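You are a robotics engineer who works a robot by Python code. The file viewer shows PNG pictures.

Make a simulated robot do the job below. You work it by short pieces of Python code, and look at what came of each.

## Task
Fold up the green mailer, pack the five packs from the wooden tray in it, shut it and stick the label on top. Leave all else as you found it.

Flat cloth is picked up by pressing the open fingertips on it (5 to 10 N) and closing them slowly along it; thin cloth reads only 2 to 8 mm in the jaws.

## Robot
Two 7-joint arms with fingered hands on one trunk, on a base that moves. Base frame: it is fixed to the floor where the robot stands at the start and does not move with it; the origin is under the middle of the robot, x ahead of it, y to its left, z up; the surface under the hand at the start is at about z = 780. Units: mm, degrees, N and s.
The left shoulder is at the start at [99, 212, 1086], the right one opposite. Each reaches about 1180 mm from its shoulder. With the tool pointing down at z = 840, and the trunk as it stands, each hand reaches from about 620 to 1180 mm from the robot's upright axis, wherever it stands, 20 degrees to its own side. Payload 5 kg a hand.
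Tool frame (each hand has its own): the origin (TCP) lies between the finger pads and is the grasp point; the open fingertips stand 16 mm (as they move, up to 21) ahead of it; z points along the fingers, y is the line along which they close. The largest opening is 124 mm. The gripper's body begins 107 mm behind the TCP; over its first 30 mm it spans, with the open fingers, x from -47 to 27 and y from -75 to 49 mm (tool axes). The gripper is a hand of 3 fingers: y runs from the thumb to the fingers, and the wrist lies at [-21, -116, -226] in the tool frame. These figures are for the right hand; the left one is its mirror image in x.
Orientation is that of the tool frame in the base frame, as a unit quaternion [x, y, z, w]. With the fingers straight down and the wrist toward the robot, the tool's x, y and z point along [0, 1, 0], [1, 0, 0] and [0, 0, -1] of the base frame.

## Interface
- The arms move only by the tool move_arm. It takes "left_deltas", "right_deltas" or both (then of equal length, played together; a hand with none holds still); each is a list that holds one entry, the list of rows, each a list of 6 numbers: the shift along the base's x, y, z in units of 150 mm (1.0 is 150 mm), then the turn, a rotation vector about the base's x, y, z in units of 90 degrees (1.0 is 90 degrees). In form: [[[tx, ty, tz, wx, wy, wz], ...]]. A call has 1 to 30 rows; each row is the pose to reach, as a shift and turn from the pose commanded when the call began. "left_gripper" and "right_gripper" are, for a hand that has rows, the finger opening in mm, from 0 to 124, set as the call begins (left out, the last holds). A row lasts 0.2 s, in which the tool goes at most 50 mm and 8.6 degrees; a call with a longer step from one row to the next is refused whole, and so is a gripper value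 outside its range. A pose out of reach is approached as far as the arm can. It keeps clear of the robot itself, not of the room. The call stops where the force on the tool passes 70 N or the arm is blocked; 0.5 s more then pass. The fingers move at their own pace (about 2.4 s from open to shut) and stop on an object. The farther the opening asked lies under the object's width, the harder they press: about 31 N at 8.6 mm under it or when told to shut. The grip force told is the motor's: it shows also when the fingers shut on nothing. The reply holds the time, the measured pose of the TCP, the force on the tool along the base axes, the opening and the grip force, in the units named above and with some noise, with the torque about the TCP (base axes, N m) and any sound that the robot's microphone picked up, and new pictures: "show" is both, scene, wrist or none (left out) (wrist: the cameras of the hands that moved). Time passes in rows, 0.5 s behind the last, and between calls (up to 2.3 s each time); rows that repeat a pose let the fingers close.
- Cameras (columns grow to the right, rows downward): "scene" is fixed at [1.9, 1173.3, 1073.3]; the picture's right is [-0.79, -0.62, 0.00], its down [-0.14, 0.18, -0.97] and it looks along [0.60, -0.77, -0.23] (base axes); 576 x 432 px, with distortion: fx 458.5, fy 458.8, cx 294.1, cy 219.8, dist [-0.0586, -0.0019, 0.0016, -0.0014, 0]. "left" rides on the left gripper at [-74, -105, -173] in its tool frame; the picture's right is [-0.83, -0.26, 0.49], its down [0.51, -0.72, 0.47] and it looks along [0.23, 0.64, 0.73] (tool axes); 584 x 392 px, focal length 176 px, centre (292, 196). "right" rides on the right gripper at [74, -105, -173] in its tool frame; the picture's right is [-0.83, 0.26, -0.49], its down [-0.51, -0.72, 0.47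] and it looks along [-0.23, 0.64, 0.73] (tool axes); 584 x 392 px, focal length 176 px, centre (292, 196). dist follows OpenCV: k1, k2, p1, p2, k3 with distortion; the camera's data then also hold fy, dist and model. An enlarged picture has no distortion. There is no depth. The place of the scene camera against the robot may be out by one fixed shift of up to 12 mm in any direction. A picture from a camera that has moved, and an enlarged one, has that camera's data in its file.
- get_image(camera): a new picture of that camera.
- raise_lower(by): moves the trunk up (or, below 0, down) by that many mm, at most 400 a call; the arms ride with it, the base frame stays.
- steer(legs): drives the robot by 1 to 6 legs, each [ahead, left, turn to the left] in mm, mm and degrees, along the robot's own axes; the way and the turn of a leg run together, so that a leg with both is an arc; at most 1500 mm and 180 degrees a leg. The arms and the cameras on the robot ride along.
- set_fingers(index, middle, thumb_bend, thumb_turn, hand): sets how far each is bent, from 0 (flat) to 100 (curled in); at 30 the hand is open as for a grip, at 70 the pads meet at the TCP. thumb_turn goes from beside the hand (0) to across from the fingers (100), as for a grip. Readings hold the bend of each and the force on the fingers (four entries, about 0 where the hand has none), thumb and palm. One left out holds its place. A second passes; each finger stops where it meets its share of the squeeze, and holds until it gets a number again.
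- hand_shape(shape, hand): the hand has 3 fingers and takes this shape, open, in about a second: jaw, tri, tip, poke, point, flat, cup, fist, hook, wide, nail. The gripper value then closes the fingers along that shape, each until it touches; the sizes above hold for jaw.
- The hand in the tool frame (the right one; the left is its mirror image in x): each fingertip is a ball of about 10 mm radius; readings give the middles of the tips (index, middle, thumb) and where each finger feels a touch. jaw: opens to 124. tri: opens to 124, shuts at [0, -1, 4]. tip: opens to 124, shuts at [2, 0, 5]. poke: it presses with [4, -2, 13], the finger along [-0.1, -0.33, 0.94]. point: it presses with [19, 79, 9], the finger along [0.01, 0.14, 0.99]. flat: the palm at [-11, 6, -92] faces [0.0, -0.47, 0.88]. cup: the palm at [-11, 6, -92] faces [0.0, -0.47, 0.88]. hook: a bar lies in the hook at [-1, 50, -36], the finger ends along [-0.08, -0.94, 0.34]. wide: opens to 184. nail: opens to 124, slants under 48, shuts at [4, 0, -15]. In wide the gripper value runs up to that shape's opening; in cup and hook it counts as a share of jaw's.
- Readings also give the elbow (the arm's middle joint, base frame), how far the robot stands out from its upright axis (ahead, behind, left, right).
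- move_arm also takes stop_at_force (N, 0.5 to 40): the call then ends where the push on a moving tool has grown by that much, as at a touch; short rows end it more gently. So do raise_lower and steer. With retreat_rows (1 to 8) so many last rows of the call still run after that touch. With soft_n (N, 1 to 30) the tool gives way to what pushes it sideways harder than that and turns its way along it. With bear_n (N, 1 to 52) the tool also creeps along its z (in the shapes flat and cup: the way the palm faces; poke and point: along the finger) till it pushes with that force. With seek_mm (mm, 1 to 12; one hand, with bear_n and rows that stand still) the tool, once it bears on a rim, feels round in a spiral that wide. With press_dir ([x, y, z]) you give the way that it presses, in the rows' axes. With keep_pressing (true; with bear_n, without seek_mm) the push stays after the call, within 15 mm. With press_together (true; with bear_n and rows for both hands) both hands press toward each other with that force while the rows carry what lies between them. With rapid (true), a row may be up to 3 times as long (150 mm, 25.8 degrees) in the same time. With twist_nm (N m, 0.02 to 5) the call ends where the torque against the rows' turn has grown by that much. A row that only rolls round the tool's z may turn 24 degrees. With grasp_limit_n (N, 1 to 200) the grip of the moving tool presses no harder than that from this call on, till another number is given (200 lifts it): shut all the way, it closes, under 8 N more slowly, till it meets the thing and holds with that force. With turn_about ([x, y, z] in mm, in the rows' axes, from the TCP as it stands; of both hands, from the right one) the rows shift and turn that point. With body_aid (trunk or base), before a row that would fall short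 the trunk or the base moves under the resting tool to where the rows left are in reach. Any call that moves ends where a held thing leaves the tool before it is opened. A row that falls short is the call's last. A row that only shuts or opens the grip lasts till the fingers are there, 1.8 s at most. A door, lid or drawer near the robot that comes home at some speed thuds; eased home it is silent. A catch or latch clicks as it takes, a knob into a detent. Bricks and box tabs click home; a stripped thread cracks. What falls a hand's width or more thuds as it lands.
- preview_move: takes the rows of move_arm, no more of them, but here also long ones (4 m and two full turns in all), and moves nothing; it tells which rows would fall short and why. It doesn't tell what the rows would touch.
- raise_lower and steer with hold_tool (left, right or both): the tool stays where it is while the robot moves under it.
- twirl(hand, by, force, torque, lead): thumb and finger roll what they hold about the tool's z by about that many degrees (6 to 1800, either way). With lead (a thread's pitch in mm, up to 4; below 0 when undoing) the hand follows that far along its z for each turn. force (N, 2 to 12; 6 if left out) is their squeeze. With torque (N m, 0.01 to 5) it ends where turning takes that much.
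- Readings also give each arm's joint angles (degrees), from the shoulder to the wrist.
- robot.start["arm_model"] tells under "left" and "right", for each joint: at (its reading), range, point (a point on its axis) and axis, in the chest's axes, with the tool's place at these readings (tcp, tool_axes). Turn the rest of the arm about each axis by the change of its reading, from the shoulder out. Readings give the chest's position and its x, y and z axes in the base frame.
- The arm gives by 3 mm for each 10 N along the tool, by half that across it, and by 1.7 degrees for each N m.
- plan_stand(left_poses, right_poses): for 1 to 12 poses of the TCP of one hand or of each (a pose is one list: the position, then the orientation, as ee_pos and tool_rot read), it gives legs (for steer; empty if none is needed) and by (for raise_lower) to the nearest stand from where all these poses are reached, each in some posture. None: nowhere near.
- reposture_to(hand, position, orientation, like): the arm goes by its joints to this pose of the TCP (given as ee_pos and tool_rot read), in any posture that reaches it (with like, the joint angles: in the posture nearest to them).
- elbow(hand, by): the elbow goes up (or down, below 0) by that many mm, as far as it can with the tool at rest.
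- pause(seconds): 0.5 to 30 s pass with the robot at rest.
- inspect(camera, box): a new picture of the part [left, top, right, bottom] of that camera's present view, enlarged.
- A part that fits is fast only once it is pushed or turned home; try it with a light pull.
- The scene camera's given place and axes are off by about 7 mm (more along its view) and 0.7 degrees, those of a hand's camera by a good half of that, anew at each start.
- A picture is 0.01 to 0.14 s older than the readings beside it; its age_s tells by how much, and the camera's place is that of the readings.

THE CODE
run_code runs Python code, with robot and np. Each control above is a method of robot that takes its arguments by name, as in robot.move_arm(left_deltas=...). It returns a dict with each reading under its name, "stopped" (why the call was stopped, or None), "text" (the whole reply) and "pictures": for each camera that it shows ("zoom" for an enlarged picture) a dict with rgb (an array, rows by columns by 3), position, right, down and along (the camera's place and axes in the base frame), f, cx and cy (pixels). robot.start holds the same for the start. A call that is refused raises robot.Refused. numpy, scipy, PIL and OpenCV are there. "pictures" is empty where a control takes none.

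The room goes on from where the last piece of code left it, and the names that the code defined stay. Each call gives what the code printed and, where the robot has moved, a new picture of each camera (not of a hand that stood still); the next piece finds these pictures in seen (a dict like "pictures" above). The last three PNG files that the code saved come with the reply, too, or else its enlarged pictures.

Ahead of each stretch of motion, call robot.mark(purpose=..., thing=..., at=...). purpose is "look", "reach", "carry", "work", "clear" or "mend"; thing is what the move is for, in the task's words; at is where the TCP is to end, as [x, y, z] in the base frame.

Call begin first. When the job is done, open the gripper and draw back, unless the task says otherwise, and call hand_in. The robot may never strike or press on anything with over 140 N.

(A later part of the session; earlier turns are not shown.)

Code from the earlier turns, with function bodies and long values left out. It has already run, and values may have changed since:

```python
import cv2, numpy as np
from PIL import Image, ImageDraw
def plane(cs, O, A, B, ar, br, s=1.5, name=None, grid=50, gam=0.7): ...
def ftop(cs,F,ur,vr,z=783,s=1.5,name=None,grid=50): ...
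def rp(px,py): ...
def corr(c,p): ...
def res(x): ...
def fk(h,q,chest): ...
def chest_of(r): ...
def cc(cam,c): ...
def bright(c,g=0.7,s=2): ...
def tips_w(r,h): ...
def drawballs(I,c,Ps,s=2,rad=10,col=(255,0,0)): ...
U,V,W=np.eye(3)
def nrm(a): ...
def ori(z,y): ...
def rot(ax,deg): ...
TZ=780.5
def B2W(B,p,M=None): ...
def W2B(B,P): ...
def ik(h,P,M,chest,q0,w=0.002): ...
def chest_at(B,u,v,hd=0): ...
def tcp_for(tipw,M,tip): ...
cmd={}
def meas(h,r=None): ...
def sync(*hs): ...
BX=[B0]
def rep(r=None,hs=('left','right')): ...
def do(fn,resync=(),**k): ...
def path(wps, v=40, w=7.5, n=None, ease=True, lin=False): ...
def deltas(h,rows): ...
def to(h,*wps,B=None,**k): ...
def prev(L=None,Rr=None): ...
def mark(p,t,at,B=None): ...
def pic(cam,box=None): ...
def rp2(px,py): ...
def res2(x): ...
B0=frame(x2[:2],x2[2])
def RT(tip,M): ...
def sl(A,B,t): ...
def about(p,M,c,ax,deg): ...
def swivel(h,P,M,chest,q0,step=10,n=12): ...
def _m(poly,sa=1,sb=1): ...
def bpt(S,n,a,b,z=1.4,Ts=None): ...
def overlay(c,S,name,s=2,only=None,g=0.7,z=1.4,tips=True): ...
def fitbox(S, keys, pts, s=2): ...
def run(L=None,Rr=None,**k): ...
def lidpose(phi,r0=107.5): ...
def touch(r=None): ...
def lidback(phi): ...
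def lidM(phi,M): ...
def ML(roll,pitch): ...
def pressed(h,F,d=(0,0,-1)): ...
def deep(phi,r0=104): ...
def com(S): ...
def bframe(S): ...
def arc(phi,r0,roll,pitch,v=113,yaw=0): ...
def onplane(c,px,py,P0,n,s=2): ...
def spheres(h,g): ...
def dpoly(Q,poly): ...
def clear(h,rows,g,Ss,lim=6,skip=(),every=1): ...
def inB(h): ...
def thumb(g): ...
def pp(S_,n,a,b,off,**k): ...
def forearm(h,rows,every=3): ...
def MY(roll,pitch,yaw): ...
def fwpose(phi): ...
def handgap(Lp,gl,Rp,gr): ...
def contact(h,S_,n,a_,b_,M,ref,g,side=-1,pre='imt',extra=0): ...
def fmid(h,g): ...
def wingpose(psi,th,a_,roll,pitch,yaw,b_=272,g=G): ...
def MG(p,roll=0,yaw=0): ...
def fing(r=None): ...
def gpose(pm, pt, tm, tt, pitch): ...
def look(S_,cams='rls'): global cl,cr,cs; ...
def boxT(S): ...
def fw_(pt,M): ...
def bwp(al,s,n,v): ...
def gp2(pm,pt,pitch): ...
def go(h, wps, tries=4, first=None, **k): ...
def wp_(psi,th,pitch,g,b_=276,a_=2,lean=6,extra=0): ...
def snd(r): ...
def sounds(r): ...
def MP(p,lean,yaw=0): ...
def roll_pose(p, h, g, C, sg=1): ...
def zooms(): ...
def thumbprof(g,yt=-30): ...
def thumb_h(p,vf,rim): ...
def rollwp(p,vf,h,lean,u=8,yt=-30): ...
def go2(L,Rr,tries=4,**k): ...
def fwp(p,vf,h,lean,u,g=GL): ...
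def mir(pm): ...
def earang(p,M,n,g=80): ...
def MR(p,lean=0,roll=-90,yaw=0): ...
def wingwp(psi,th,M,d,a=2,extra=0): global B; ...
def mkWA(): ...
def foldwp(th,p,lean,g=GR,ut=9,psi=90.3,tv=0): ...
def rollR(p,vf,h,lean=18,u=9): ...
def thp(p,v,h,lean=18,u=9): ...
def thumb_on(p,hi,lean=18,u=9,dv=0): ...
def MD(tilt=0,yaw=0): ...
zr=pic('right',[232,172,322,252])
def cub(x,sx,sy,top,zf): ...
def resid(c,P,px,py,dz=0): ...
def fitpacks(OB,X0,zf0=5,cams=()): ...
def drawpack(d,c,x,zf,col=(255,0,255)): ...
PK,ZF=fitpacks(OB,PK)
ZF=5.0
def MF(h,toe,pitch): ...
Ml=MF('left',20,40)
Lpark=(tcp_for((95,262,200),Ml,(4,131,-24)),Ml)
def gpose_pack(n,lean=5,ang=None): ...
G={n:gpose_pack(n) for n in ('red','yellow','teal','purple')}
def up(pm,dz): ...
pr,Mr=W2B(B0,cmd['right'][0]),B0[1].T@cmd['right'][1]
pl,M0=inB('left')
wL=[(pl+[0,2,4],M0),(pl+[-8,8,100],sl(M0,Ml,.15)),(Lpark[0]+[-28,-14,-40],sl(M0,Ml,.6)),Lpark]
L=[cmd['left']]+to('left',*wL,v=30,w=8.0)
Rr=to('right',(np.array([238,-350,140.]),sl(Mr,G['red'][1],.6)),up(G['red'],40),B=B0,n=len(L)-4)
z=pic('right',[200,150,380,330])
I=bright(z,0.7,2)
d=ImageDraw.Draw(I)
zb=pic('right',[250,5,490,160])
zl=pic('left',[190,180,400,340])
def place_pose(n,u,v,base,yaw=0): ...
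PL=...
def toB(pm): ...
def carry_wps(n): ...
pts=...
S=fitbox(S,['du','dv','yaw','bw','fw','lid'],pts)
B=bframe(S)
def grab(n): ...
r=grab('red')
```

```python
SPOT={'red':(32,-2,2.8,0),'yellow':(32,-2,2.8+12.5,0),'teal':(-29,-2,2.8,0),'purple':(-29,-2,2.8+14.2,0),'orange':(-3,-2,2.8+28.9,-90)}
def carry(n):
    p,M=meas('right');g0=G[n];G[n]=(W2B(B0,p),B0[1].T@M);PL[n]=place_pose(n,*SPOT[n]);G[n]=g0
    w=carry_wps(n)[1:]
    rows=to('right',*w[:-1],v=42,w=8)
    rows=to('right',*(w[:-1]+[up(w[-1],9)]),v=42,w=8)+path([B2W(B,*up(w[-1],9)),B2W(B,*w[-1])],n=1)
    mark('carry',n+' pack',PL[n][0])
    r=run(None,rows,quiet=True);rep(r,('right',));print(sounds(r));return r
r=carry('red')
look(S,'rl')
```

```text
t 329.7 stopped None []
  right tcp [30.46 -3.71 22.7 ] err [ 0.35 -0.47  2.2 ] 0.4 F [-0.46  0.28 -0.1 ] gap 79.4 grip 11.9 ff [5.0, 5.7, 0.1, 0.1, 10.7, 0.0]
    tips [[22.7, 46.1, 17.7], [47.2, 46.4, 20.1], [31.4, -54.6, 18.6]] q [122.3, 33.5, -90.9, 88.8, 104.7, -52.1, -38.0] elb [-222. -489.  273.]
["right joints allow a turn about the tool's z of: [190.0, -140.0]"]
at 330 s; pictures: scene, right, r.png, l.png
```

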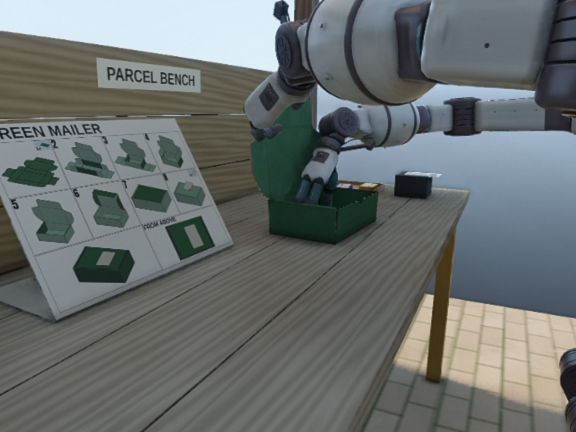

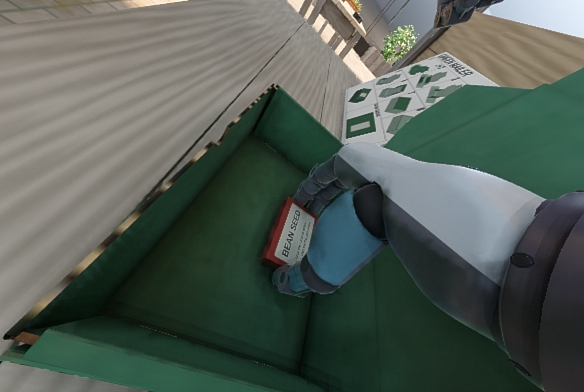

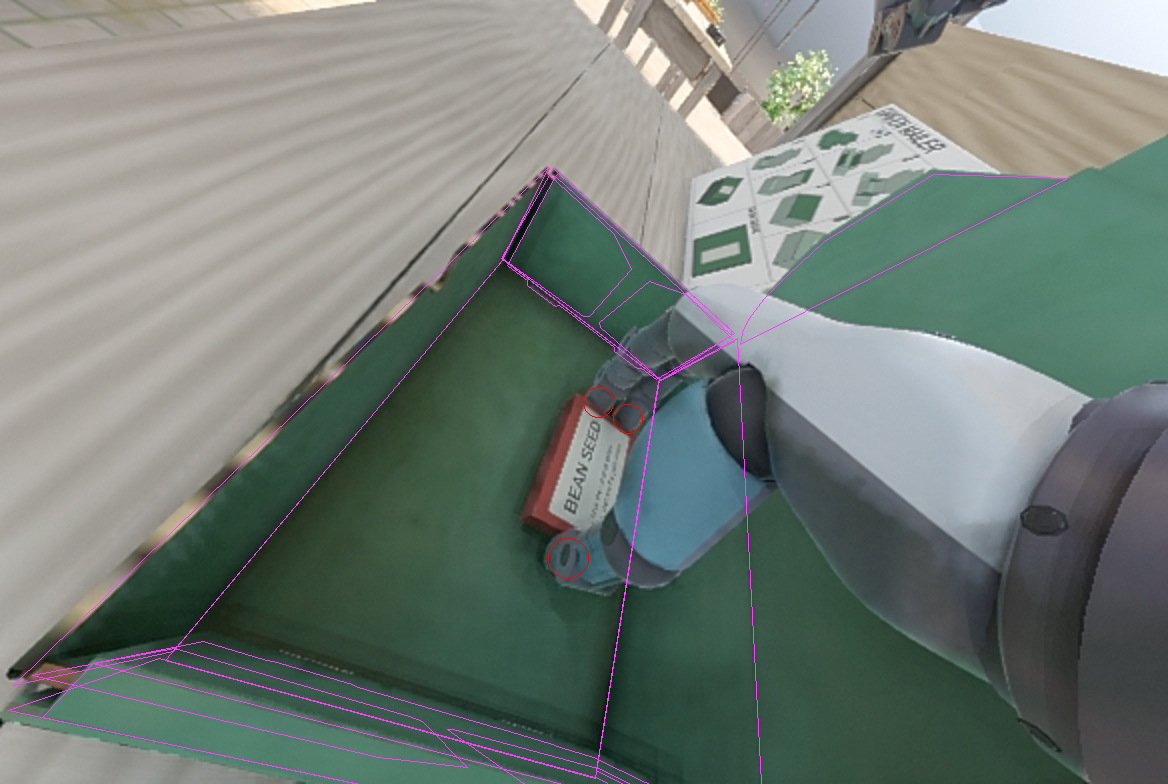

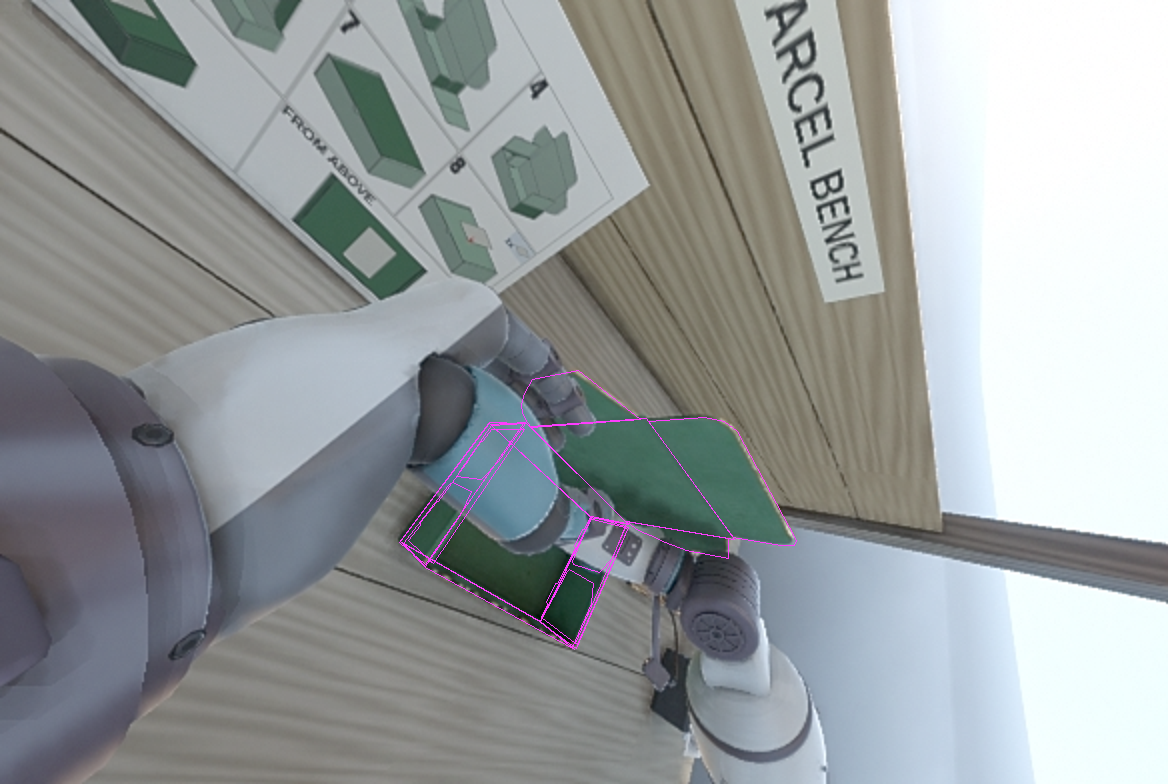

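```python
def fetch(n,dz=0,gap=None):
    p,M=inB('right');w=carry_wps(n)[::-1]
    g=w[-1];gl=(g[0]-[0,0,1.3],g[1])
    u1=w[3][0][0]
    wp=[(np.array([p[0],p[1],80.]),M),(np.array([p[0],p[1]-14,118.]),M),(np.array([min(p[0],30),-120,136.]),sl(M,g[1],.05)),(np.array([min(p[0],30),-262,132.]),sl(M,g[1],.3)),(w[5][0],sl(M,g[1],.75)),w[6],up(gl,12)]
    s=B2W(B,p-[0,0,dz],M)
    rows=[s,s]+path([s]+[B2W(B,*x) for x in wp],v=43,w=8)+path([B2W(B,*up(gl,12)),B2W(B,*gl)],n=2)
    clear('right',rows[4:-2],gap or PK[n][3]+18,S,lim=10,skip=('tray',),every=3)
    mark('reach',n+' pack',g[0])
    r=run(None,rows,rg=gap or PK[n][3]+18,quiet=True);rep(r,('right',));print(sounds(r))
    return r
def shut(n):
    r=run(None,[cmd['right']],rg=PK[n][3]-14,grasp_limit_n=12,quiet=True);rep(r,('right',));fing();return r
def showpacks(box=[200,150,380,330],name='z1.png'):
    z=pic('right',box);I=bright(z,0.7,2);d=ImageDraw.Draw(I)
    for n in PK: drawpack(d,z,PK[n],ZF)
    I.save(name);return z
r=fetch('yellow',dz=2.5)
z=showpacks()
```

```text
0 [203.   4. 117.] 
3 [ 194. -115.  136.] 
6 [ 184. -237.  132.] 
9 [ 195. -358.  116.] 
12 [ 215. -476.   93.] 
15 [ 227. -537.   31.] 
t 334.4 stopped None []
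  right tcp [  95.97 -554.56   20.7 ] err [ 0.25 -1.04  2.17] 0.2 F [ 0.36 -0.26  1.1 ] gap 96.6 grip 0.0 ff [0.0, 0.1, 0.0, 0.1, 1.2, 0.0]
    tips [[80.6, -498.3, 16.5], [105.5, -495.3, 18.2], [103.1, -613.1, 16.0]] q [119.0, 55.4, -83.4, 50.8, 125.0, -88.7, -99.8] elb [-330. -636.  264.]
["right joints allow a turn about the tool's z of: [260.0, -80.0]"]
at 334 s; pictures: scene, right, z1.png
```

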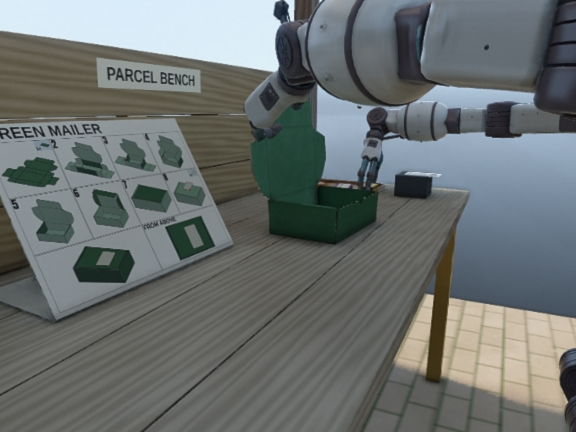

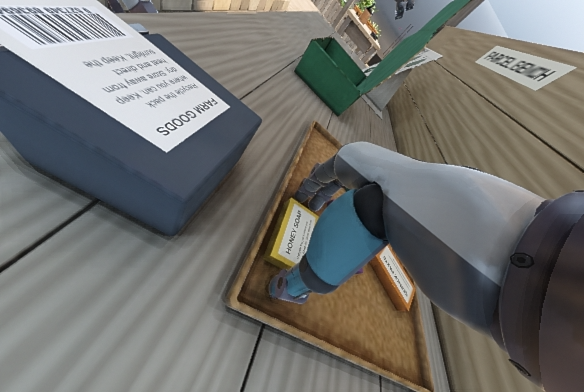

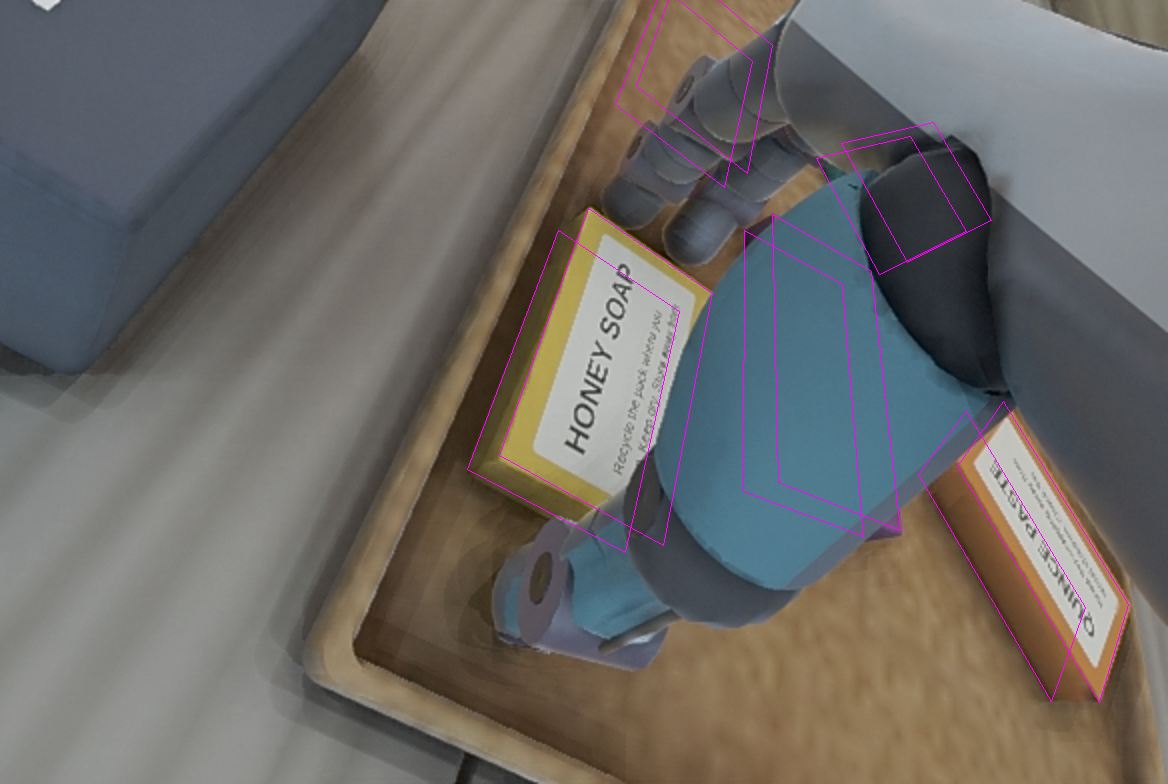

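```python
cd1=pic('right');zd1=pic('right',[0,0,280,240]);bright(cd1,0.8,2).save('d1.png')
def carry(n):
    p,M=meas('right');g0=G[n];G[n]=(W2B(B0,p),B0[1].T@M);PL[n]=place_pose(n,*SPOT[n]);G[n]=g0
    w=carry_wps(n)[1:];e=up(w[-1],-2)
    rows=to('right',*(w[:-1]+[up(e,10)]),v=42,w=8)+path([B2W(B,*up(e,10)),B2W(B,*e)],n=2)
    mark('carry',n+' pack',PL[n][0])
    r=run(None,rows,quiet=True);rep(r,('right',));print(sounds(r));return r
r=shut('yellow')
if not r['stopped'] and abs(r['right_finger_gap']-PK['yellow'][3])<7: r=carry('yellow')
z=pic('right',[200,150,380,330]);bright(z,0.55,2).save('z1.png')
```

```text
t 335.9 stopped None []
  right tcp [  95.89 -555.05   21.2 ] err [ 0.18 -1.53  2.67] 0.5 F [-0.54 -0.83  2.6 ] gap 73.8 grip 12.0 ff [6.7, 3.7, 0.0, 0.0, 13.9, 0.0]
    tips [[82.6, -510.1, 16.2], [106.6, -505.9, 19.0], [101.8, -603.3, 16.0]] q [119.2, 55.4, -83.5, 50.9, 124.7, -88.7, -99.7] elb [-330. -636.  264.]
['left_bend: [58.0, 58.0, 58.0, 100.0]', 'left_fingertips: [[-7.7, 28.5, 5.4], [14.5, 27.3, 4.9], [0.1, -28.8, 3.1]]', 'right_bend: [46.0, 46.0, 46.0, 100.0]', 'right_fingertips: [[8.5, 46.1, 5.1], [-16.0, 47.5, 4.5], [0.1, -48.7, 4.3]]', 'right_touch: [[8.2, 38.9, 5.2], [-15.6, 38.6, 3.4], [1.0, -45.0, 7.3]]']
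t 340.3 stopped None []
  right tcp [31.03 -2.68 32.5 ] err [0.38 0.96 2.2 ] 0.2 F [-0.05  0.31  1.4 ] gap 73.4 grip 11.8 ff [6.7, 5.0, 0.0, 0.0, 11.5, 0.0]
    tips [[21.9, 45.1, 27.3], [47.4, 44.9, 30.4], [31.6, -51.1, 28.4]] q [123.4, 33.4, -91.1, 88.6, 106.1, -52.7, -38.5] elb [-222. -488.  280.]
["right joints allow a turn about the tool's z of: [190.0, -140.0]"]
at 340 s; pictures: scene, right, d1.png, z1.png
```

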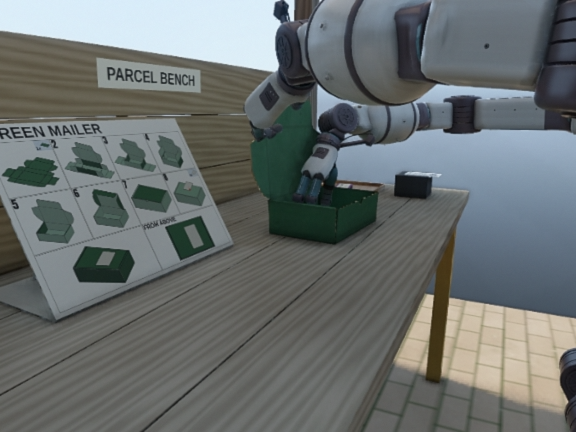

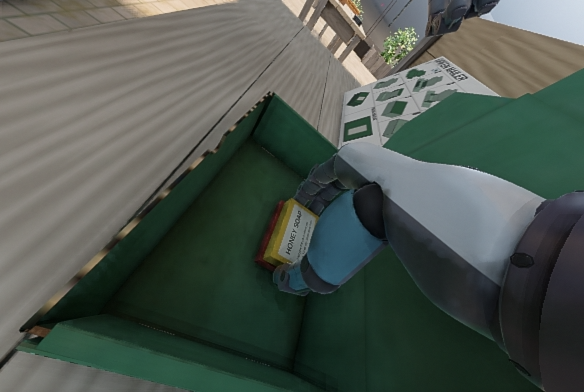

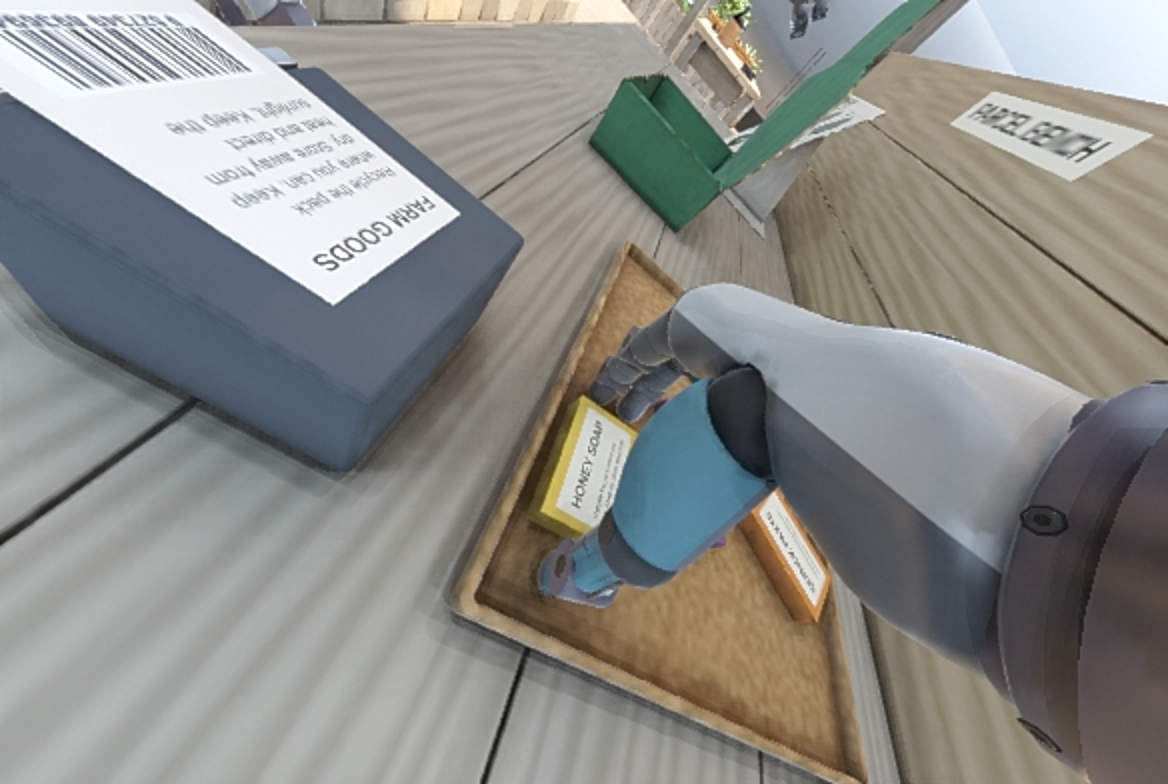

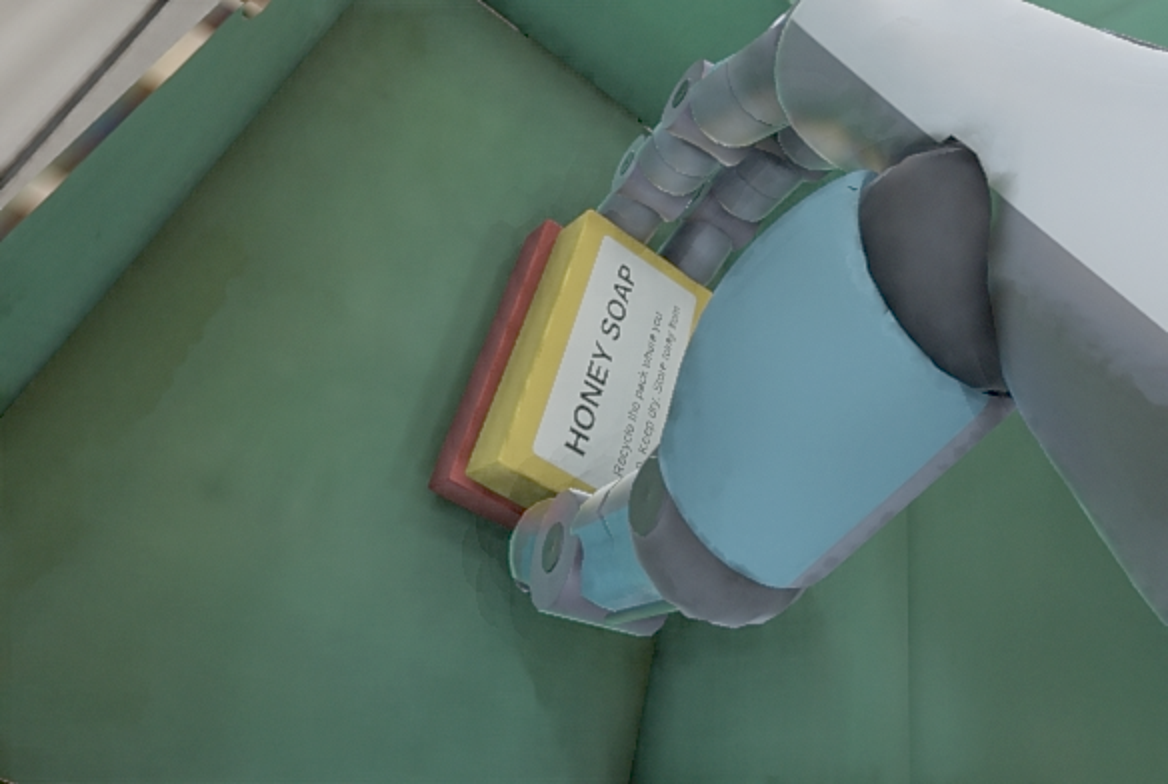

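```python
def fetch(n,dz=0,gap=None):
    p,M=inB('right');w=carry_wps(n)[::-1]
    g=w[-1];gl=(g[0]-[0,0,0.8],g[1])
    wp=[(np.array([p[0],p[1],82.]),M),(np.array([p[0],p[1]-14,118.]),M),(np.array([min(p[0],30),-120,136.]),sl(M,g[1],.05)),(np.array([min(p[0],30),-262,132.]),sl(M,g[1],.3)),(w[5][0],sl(M,g[1],.75)),w[6],up(gl,12)]
    s=B2W(B,p-[0,0,dz],M)
    rows=[s,s]+path([s]+[B2W(B,*x) for x in wp],v=43,w=8)+path([B2W(B,*up(gl,12)),B2W(B,*gl)],n=2)
    return rows,g
rows,g=fetch('teal');clear('right',rows[3:-2],117,S,lim=25,skip=('tray',),every=2);forearm('right',rows,4);prev(None,rows)
```

```text
0 [205.  16.  91.] lid:flange+24i tuck:flange+24i
2 [200. -45. 132.] 
4 [ 193. -125.  136.] 
6 [ 184. -206.  134.] 
8 [ 202. -282.  127.] 
10 [ 261. -332.  110.] 
12 [ 334. -350.   82.] 
14 [ 355. -355.   31.] bench:tT+17
  forearm 0 137 0.0 [123, 33, -91, 88, 106, -53, -39] [-85, -444, 278]
  forearm 4 182 0.0 [128, 36, -87, 89, 109, -59, -38] [-94, -460, 317]
  forearm 8 164 0.0 [128, 51, -86, 94, 112, -63, -42] [-175, -560, 316]
  forearm 12 151 0.0 [128, 59, -87, 88, 111, -61, -42] [-226, -602, 309]
  forearm 16 101 0.0 [123, 48, -88, 64, 109, -55, -42] [-156, -540, 284]
  forearm 19 76 0.0 [121, 47, -88, 64, 109, -53, -43] [-155, -539, 270]
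every row is in reach
right fingertips at the last pose, as now bent (base frame): [[909.0, -18.0, 796.0], [932.0, -29.0, 799.0], [874.0, -108.0, 797.0]]
at 340 s; pictures: scene
```

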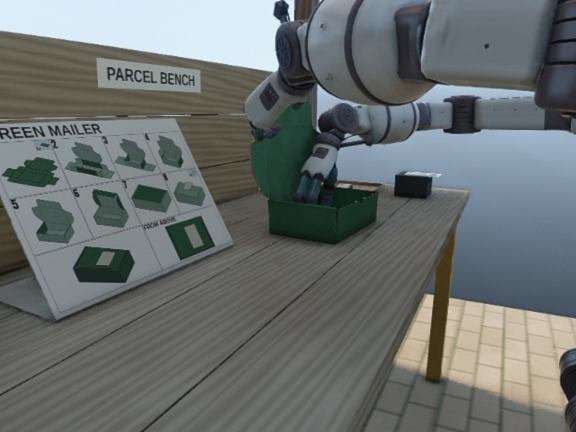

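```python
def cycle(n,rows,g,gap):
    mark('reach',n+' pack',g[0])
    r=run(None,rows,rg=gap,quiet=True);rep(r,('right',));print(sounds(r))
    showpacks(name='z2.png')
    if r['stopped'] or max(r['right_finger forces'])>4 or r['right_force'][2]>5: return r
    r=shut(n)
    if not r['stopped'] and abs(r['right_finger_gap']-PK[n][3])<7: r=carry(n)
    z=pic('right',[200,150,380,330]);bright(z,0.55,2).save('z1.png')
    return r
r=cycle('teal',rows,g,117)
```

```text
t 346.2 stopped None []
  right tcp [ 208.49 -362.97   19.9 ] err [-0.21 -0.58  1.13] 0.3 F [-0.41 -0.04  0.5 ] gap 116.4 grip 0.0 ff [0.1, 0.1, 0.0, 0.0, 0.0, 0.0]
    tips [[240.7, -302.4, 15.7], [261.7, -316.7, 17.8], [168.7, -418.7, 14.9]] q [121.0, 47.7, -87.9, 64.4, 108.0, -53.1, -42.4] elb [-284. -586.  270.]
["right joints allow a turn about the tool's z of: [190.0, -50.0]"]
t 347.3 stopped None []
  right tcp [ 208.25 -363.23   21.  ] err [-0.45 -0.85  2.23] 0.3 F [-0.34 -0.25  1.6 ] gap 94.6 grip 12.0 ff [4.4, 3.6, 0.0, 0.1, 8.9, 0.1]
    tips [[235.3, -310.6, 15.6], [255.5, -324.0, 19.1], [175.0, -409.1, 16.7]] q [121.0, 47.7, -87.9, 64.4, 108.0, -53.1, -42.4] elb [-284. -589.  274.]
['left_bend: [58.0, 58.0, 58.0, 100.0]', 'left_fingertips: [[-7.7, 28.5, 5.4], [14.5, 27.3, 4.9], [0.1, -28.8, 3.1]]', 'right_bend: [38.0, 38.0, 41.0, 99.0]', 'right_fingertips: [[9.1, 58.4, 5.8], [-15.3, 59.3, 4.5], [0.7, -56.7, 3.1]]', 'right_touch: [[8.4, 51.4, 5.1], [-16.4, 50.9, 4.7], [1.1, -49.9, 4.9]]']
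t 351.4 stopped None []
  right tcp [-29.17  -3.63  19.4 ] err [ 1.05 -0.58  1.8 ] 0.4 F [-0.61  0.6   0.8 ] gap 96.3 grip 12.1 ff [6.4, 4.7, 0.1, 0.0, 11.4, 0.1]
    tips [[-36.9, 53.7, 14.8], [-13.5, 54.2, 17.2], [-28.8, -59.9, 14.2]] q [122.6, 37.2, -92.0, 99.5, 99.3, -49.7, -29.9] elb [-236. -515.  277.]
["right joints allow a turn about the tool's z of: [180.0, -150.0]"]
at 351 s; pictures: scene, right, z2.png, z1.png
```

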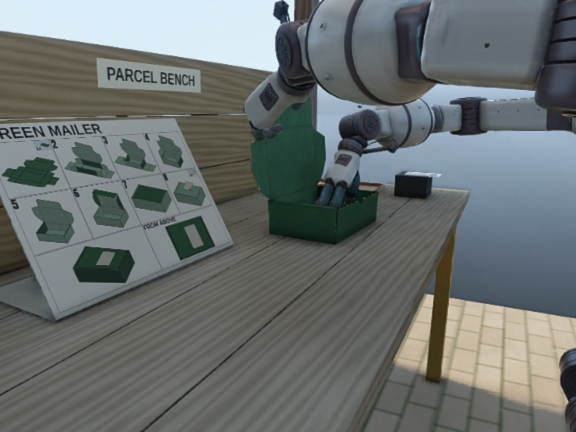

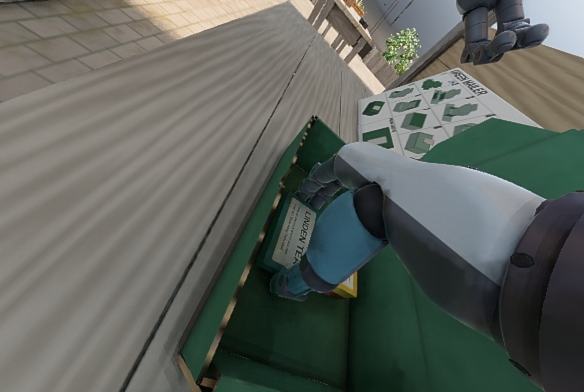

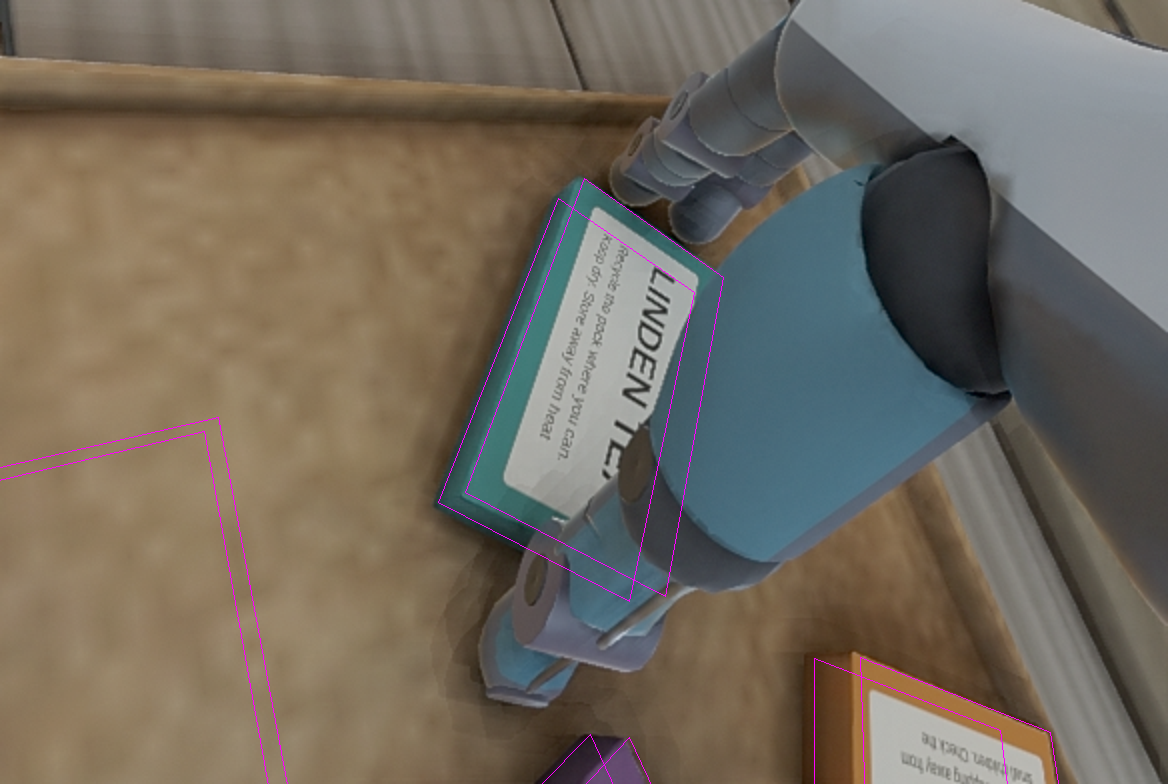

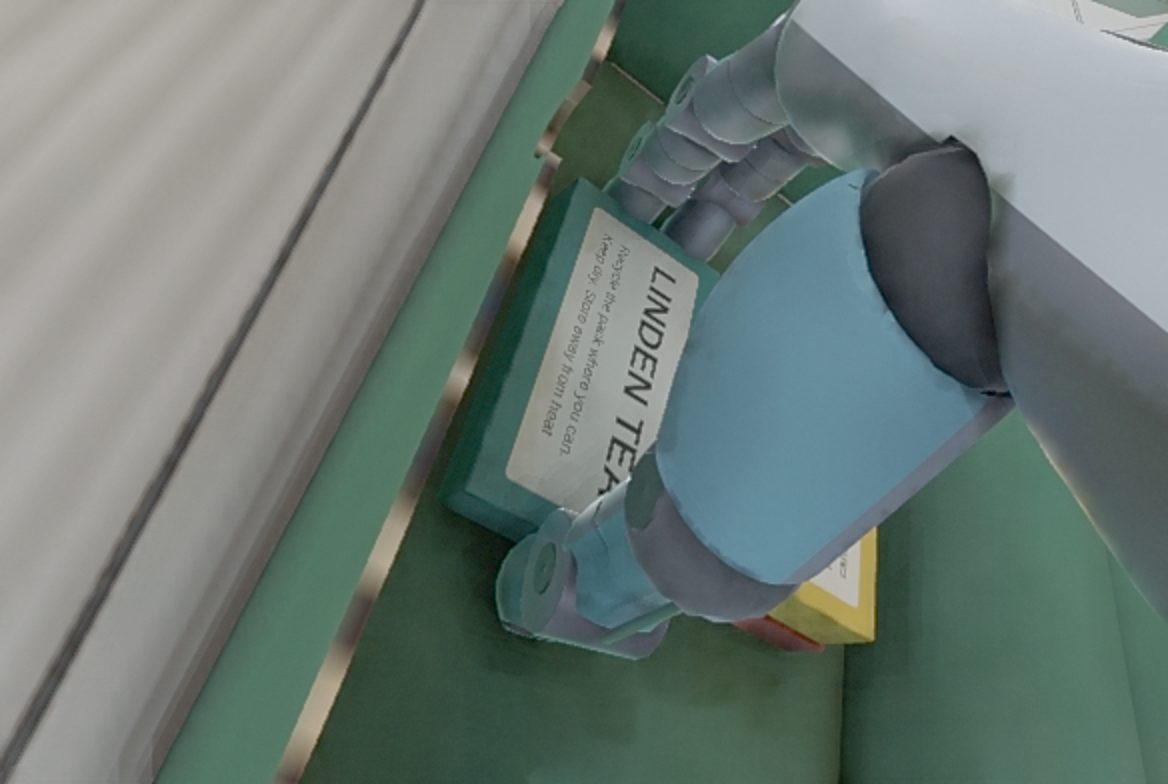

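```python
rows,g=fetch('purple');clear('right',rows[3:-2],116,S,lim=20,skip=('tray',),every=3)
r=cycle('purple',rows,g,116)
```

```text
0 [144.  22.  81.] 
3 [137. -75. 135.] 
6 [ 125. -200.  134.] 
9 [ 155. -319.  126.] 
12 [ 231. -418.  111.] 
15 [ 306. -487.   52.] 
16 [ 306. -487.   31.] bench:tT+17
t 357.9 stopped None []
  right tcp [ 168.88 -497.31   22.2 ] err [-1.79  0.63  3.42] 0.4 F [-0.21 -0.07  0.1 ] gap 113.9 grip 0.1 ff [0.0, 0.1, 0.1, 0.0, 0.0, 0.1]
    tips [[142.8, -435.6, 18.3], [165.6, -428.9, 20.2], [187.4, -563.4, 17.8]] q [121.2, 30.2, -80.7, 10.5, 118.1, -102.6, -119.9] elb [-214. -463.  274.]
["right joints allow a turn about the tool's z of: [260.0, 0.0]"]
t 359.2 stopped None []
  right tcp [ 169.35 -497.49   22.5 ] err [-1.31  0.45  3.72] 0.6 F [-0.45  0.37  0.7 ] gap 98.8 grip 12.5 ff [6.3, 3.9, 0.0, 0.0, 11.5, 0.0]
    tips [[145.0, -444.6, 17.2], [167.9, -436.5, 19.7], [185.6, -552.2, 16.8]] q [121.3, 30.2, -80.8, 10.5, 118.0, -102.5, -119.8] elb [-214. -463.  274.]
['left_bend: [58.0, 58.0, 58.0, 100.0]', 'left_fingertips: [[-7.7, 28.5, 5.4], [14.5, 27.3, 4.9], [0.1, -28.8, 3.1]]', 'right_bend: [38.0, 38.0, 39.0, 99.0]', 'right_fingertips: [[9.6, 57.4, 5.4], [-14.7, 59.0, 5.2], [-0.4, -57.2, 4.8]]', 'right_touch: [[8.6, 51.1, 3.2], [-14.8, 51.2, 4.9], [1.1, -50.9, 5.9]]']
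t 363.9 stopped None []
  right tcp [-31.13  -2.    35.1 ] err [ 0.35 -0.69  1.8 ] 0.3 F [ 0.47 -0.88 -0.7 ] gap 96.6 grip 12.1 ff [6.1, 4.3, 0.1, 0.0, 10.5, 0.0]
    tips [[-38.9, 55.5, 30.6], [-14.4, 56.7, 33.0], [-30.3, -59.1, 29.5]] q [121.7, 37.1, -89.0, 99.8, 98.5, -52.4, -28.9] elb [-234. -515.  271.]
["right joints allow a turn about the tool's z of: [180.0, -150.0]"]
at 364 s; pictures: scene, right, z2.png, z1.png
```

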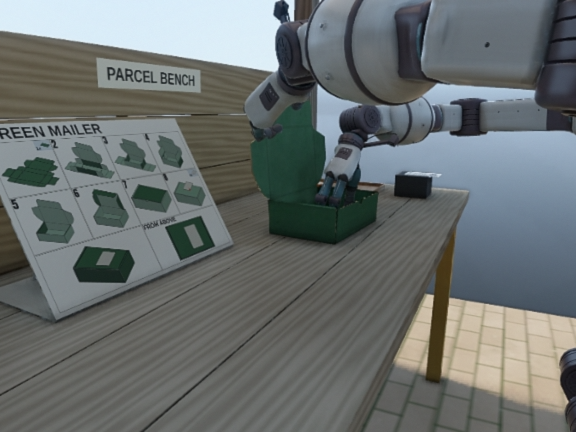

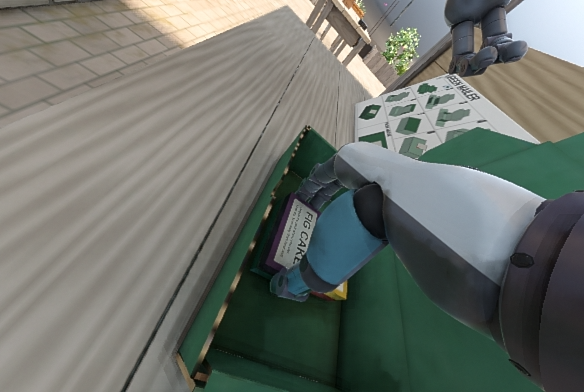

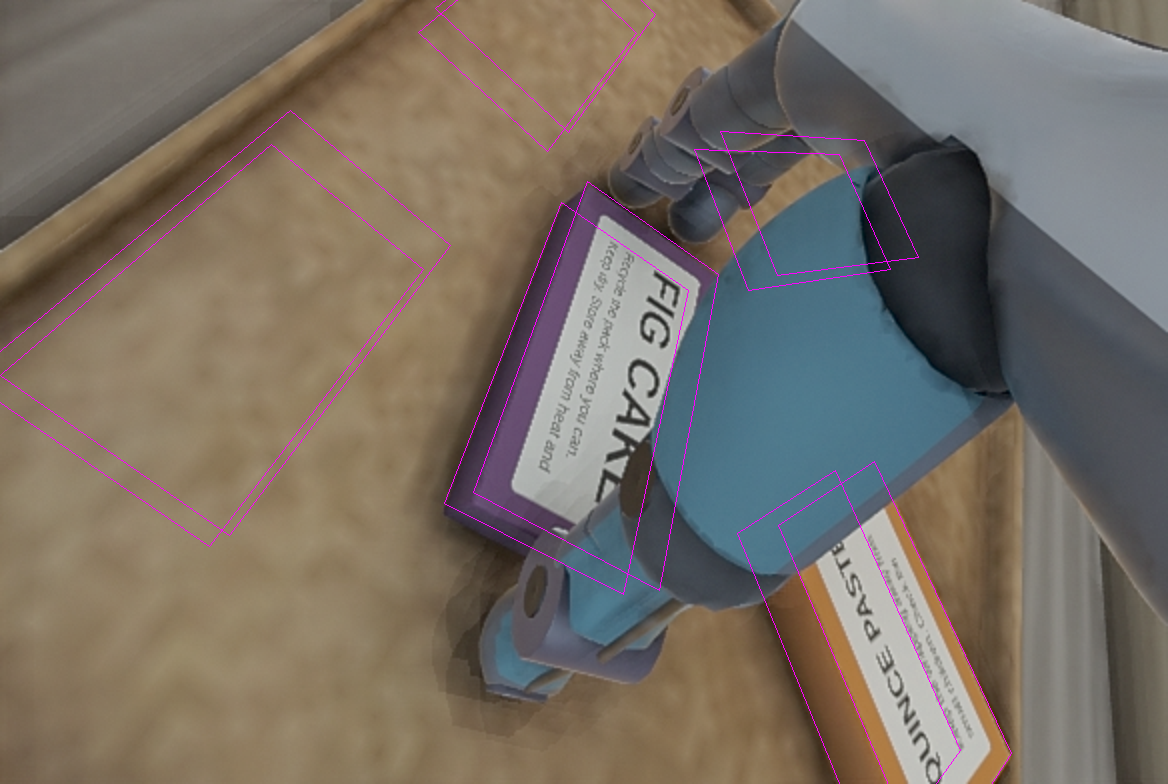

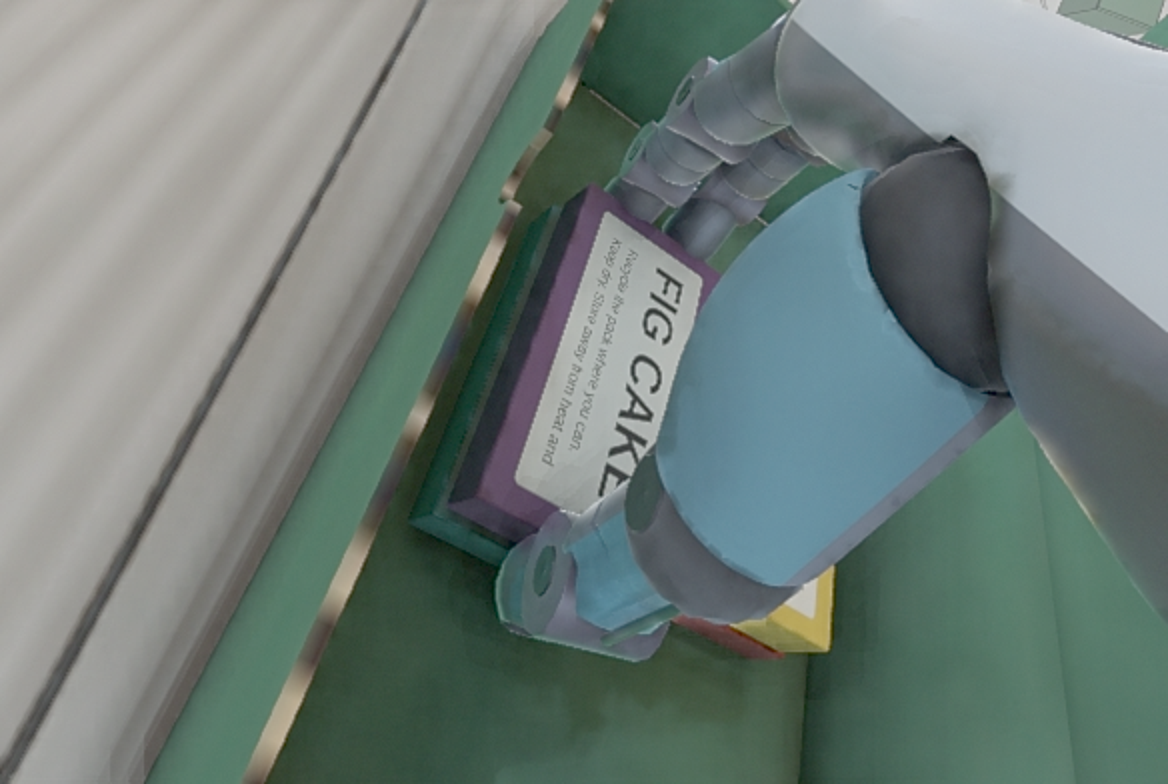

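```python
SPOT['orange']=(-4,-2,2.8+28.9,-90);PL['orange']=place_pose('orange',*SPOT['orange'])
rows,g=fetch('orange',dz=0.8);print(len(rows));clear('right',rows[3:-2],108,S,lim=20,skip=('tray',),every=2);forearm('right',rows,5);prev(None,rows)
w=carry_wps('orange');r2=path([B2W(B,*x) for x in w],v=42,w=8);clear('right',r2[8:],88,S,lim=20,skip=('tray',));clear('right',r2[-1:],98,S,lim=20)
print([handgap(cmd['left'],37,x,90)[0] for x in r2[-6:]])
```

```text
25
0 [143.  21.  96.] 
2 [138. -48. 133.] 
4 [ 130. -130.  136.] 
6 [ 123. -207.  133.] 
8 [ 133. -268.  130.] 
10 [ 178. -328.  125.] 
12 [ 242. -383.  119.] 
14 [ 306. -430.  109.] 
16 [ 378. -471.   91.] 
18 [ 424. -495.   51.] 
19 [ 424. -495.   30.] bench:tT+16
  forearm 0 125 0.0 [122, 37, -89, 100, 99, -52, -29] [-100, -471, 269]
  forearm 5 173 0.0 [128, 45, -85, 103, 104, -59, -28] [-138, -523, 314]
  forearm 10 163 0.0 [128, 66, -86, 114, 90, -56, -2] [-279, -636, 312]
  forearm 15 148 0.0 [128, 65, -87, 98, 72, -59, 29] [-268, -630, 309]
  forearm 20 121 0.0 [126, 46, -90, 61, 61, -62, 50] [-142, -529, 301]
  forearm 24 78 0.0 [123, 42, -91, 55, 58, -61, 57] [-125, -507, 277]
every row is in reach
right fingertips at the last pose, as now bent (base frame): [[1053.0, -198.0, 797.0], [1045.0, -220.0, 797.0], [943.0, -163.0, 795.0]]
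0 [ 193. -326.  129.] 
1 [ 170. -293.  132.] 
2 [ 154. -257.  135.] 
3 [ 150. -217.  137.] 
4 [ 153. -176.  139.] 
5 [ 157. -136.  140.] 
6 [161. -96. 140.] 
7 [164. -56. 137.] lid:mP+20i
8 [168. -17. 128.] lid:mP+19i
9 [170.  15. 106.] lid:mP+17i
10 [171.  22.  67.] bw:mD+15i fw:tI+13i lid:mP+13i
11 [171.  22.  46.] bw:mD+14i fw:tI+12i lid:mP+12i
0 [171.  22.  46.] bw:mD+10i fw:tI+9i lid:mP+10i
[209, 174, 142, 120, 125, 133]
at 364 s; pictures: scene
```

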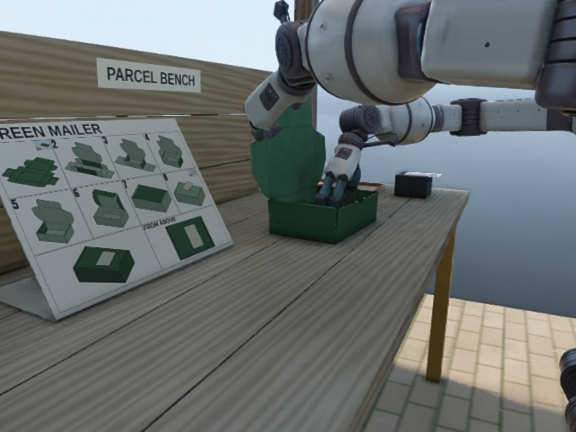

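```python
I=ftop([cd1],B0,(360,520),(-640,-420),z=TZ+17,s=4,name='t1.png',grid=20)
for px,py in [(862,778),(833,600),(845,680)]: print(W2B(B0,onplane(cd1,px,py,B2W(B0,[0,0,17]),W)).round(1))
for px,py in [(278,50),(480,152),(735,268),(270,38),(480,138),(740,255)]: print(W2B(B0,onplane(zr,px,py,B2W(B0,[0,0,17]),W)).round(1))
print([W2B(B0,cub(PK['orange'],a,b,1,ZF)).round(1) for a,b in ((1,1),(1,-1),(-1,1),(-1,-1))])
```

```text
[ 480.1 -618.6   17. ]
[ 482.1 -512.7   17. ]
[ 479.5 -567.9   17. ]
[ 475.9 -273.1   17. ]
[ 473.4 -366.8   17. ]
[ 482.8 -503.2   17. ]
[ 483.3 -269.2   17. ]
[ 486.8 -367.6   17. ]
[ 499.3 -509.7   17. ]
[array([ 474.9, -498.4,   21.5]), array([ 443.9, -543.1,   21.5]), array([ 402.7, -448.3,   21.5]), array([ 371.6, -493. ,   21.5])]
at 364 s; pictures: t1.png
```

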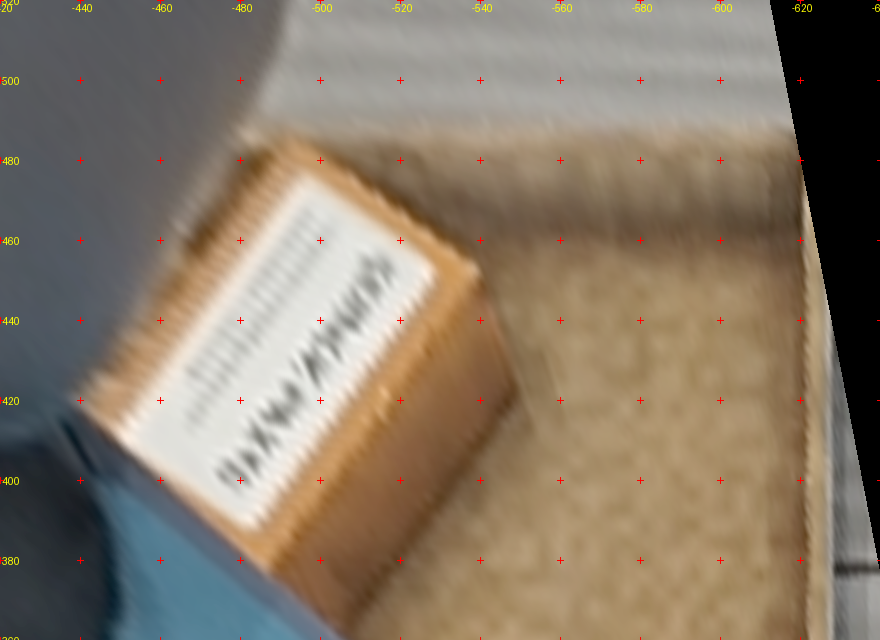

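```python
x=PK['orange'];M=rot(W,x[2]-90)@MR(88.8,16);c=M@np.array([2,0,4.7]);tip=M@np.array([8.5,x[4]/2+10,5])
G['orange']=(np.array([x[0]-c[0],x[1]-c[1],ZF+10.7-tip[2]]),M)
print([(G['orange'][0]+M@np.array(t)).round(1) for t in ((8.5,47,5),(-15.5,47,5),(0,-47,3.5))])
def place_pose(n,u,v,base,yaw=0):
    p,M=G[n];x=PK[n];ang0=x[2]+90 if n!='orange' else x[2]
    Q=rot(W,90+yaw-ang0+1e-9);o=Q@(p-[x[0],x[1],ZF])
    return (np.array([u,v,base+0.8])+o,Q@M)
SPOT['orange']=(2,-2,2.8+28.9,0);PL['orange']=place_pose('orange',*SPOT['orange'])
rows,g=fetch('orange',dz=0.8);print(len(rows));clear('right',rows[3:-2],76,S,lim=20,skip=('tray',),every=3);forearm('right',rows,5);prev(None,rows)
clear('right',[B2W(B,*PL['orange'])],76,S,lim=25)
```

```text
[array([ 444.8, -453.4,   15.9]), array([ 463.7, -466.6,   22.5]), array([ 398. , -535.4,   17.8])]
24
0 [143.  22.  95.] 
3 [135. -85. 136.] 
6 [ 123. -209.  133.] 
9 [ 170. -320.  126.] 
12 [ 263. -401.  116.] 
15 [ 367. -466.   96.] 
18 [ 424. -496.   33.] bench:iT+17
  forearm 0 125 0.0 [122, 37, -89, 100, 99, -52, -29] [-100, -471, 269]
  forearm 5 173 0.0 [127, 44, -85, 102, 105, -60, -31] [-134, -519, 312]
  forearm 10 158 0.0 [126, 65, -83, 107, 107, -61, -39] [-266, -629, 307]
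  forearm 15 144 0.0 [124, 61, -83, 81, 109, -62, -54] [-237, -612, 298]
  forearm 20 97 0.0 [121, 40, -80, 35, 112, -61, -74] [-115, -493, 274]
  forearm 23 71 0.0 [119, 40, -79, 34, 112, -60, -76] [-114, -489, 258]
every row is in reach
right fingertips at the last pose, as now bent (base frame): [[1011.0, -129.0, 798.0], [1033.0, -136.0, 804.0], [977.0, -239.0, 799.0]]
0 [177.  20.  50.]
at 364 s; pictures: scene
```

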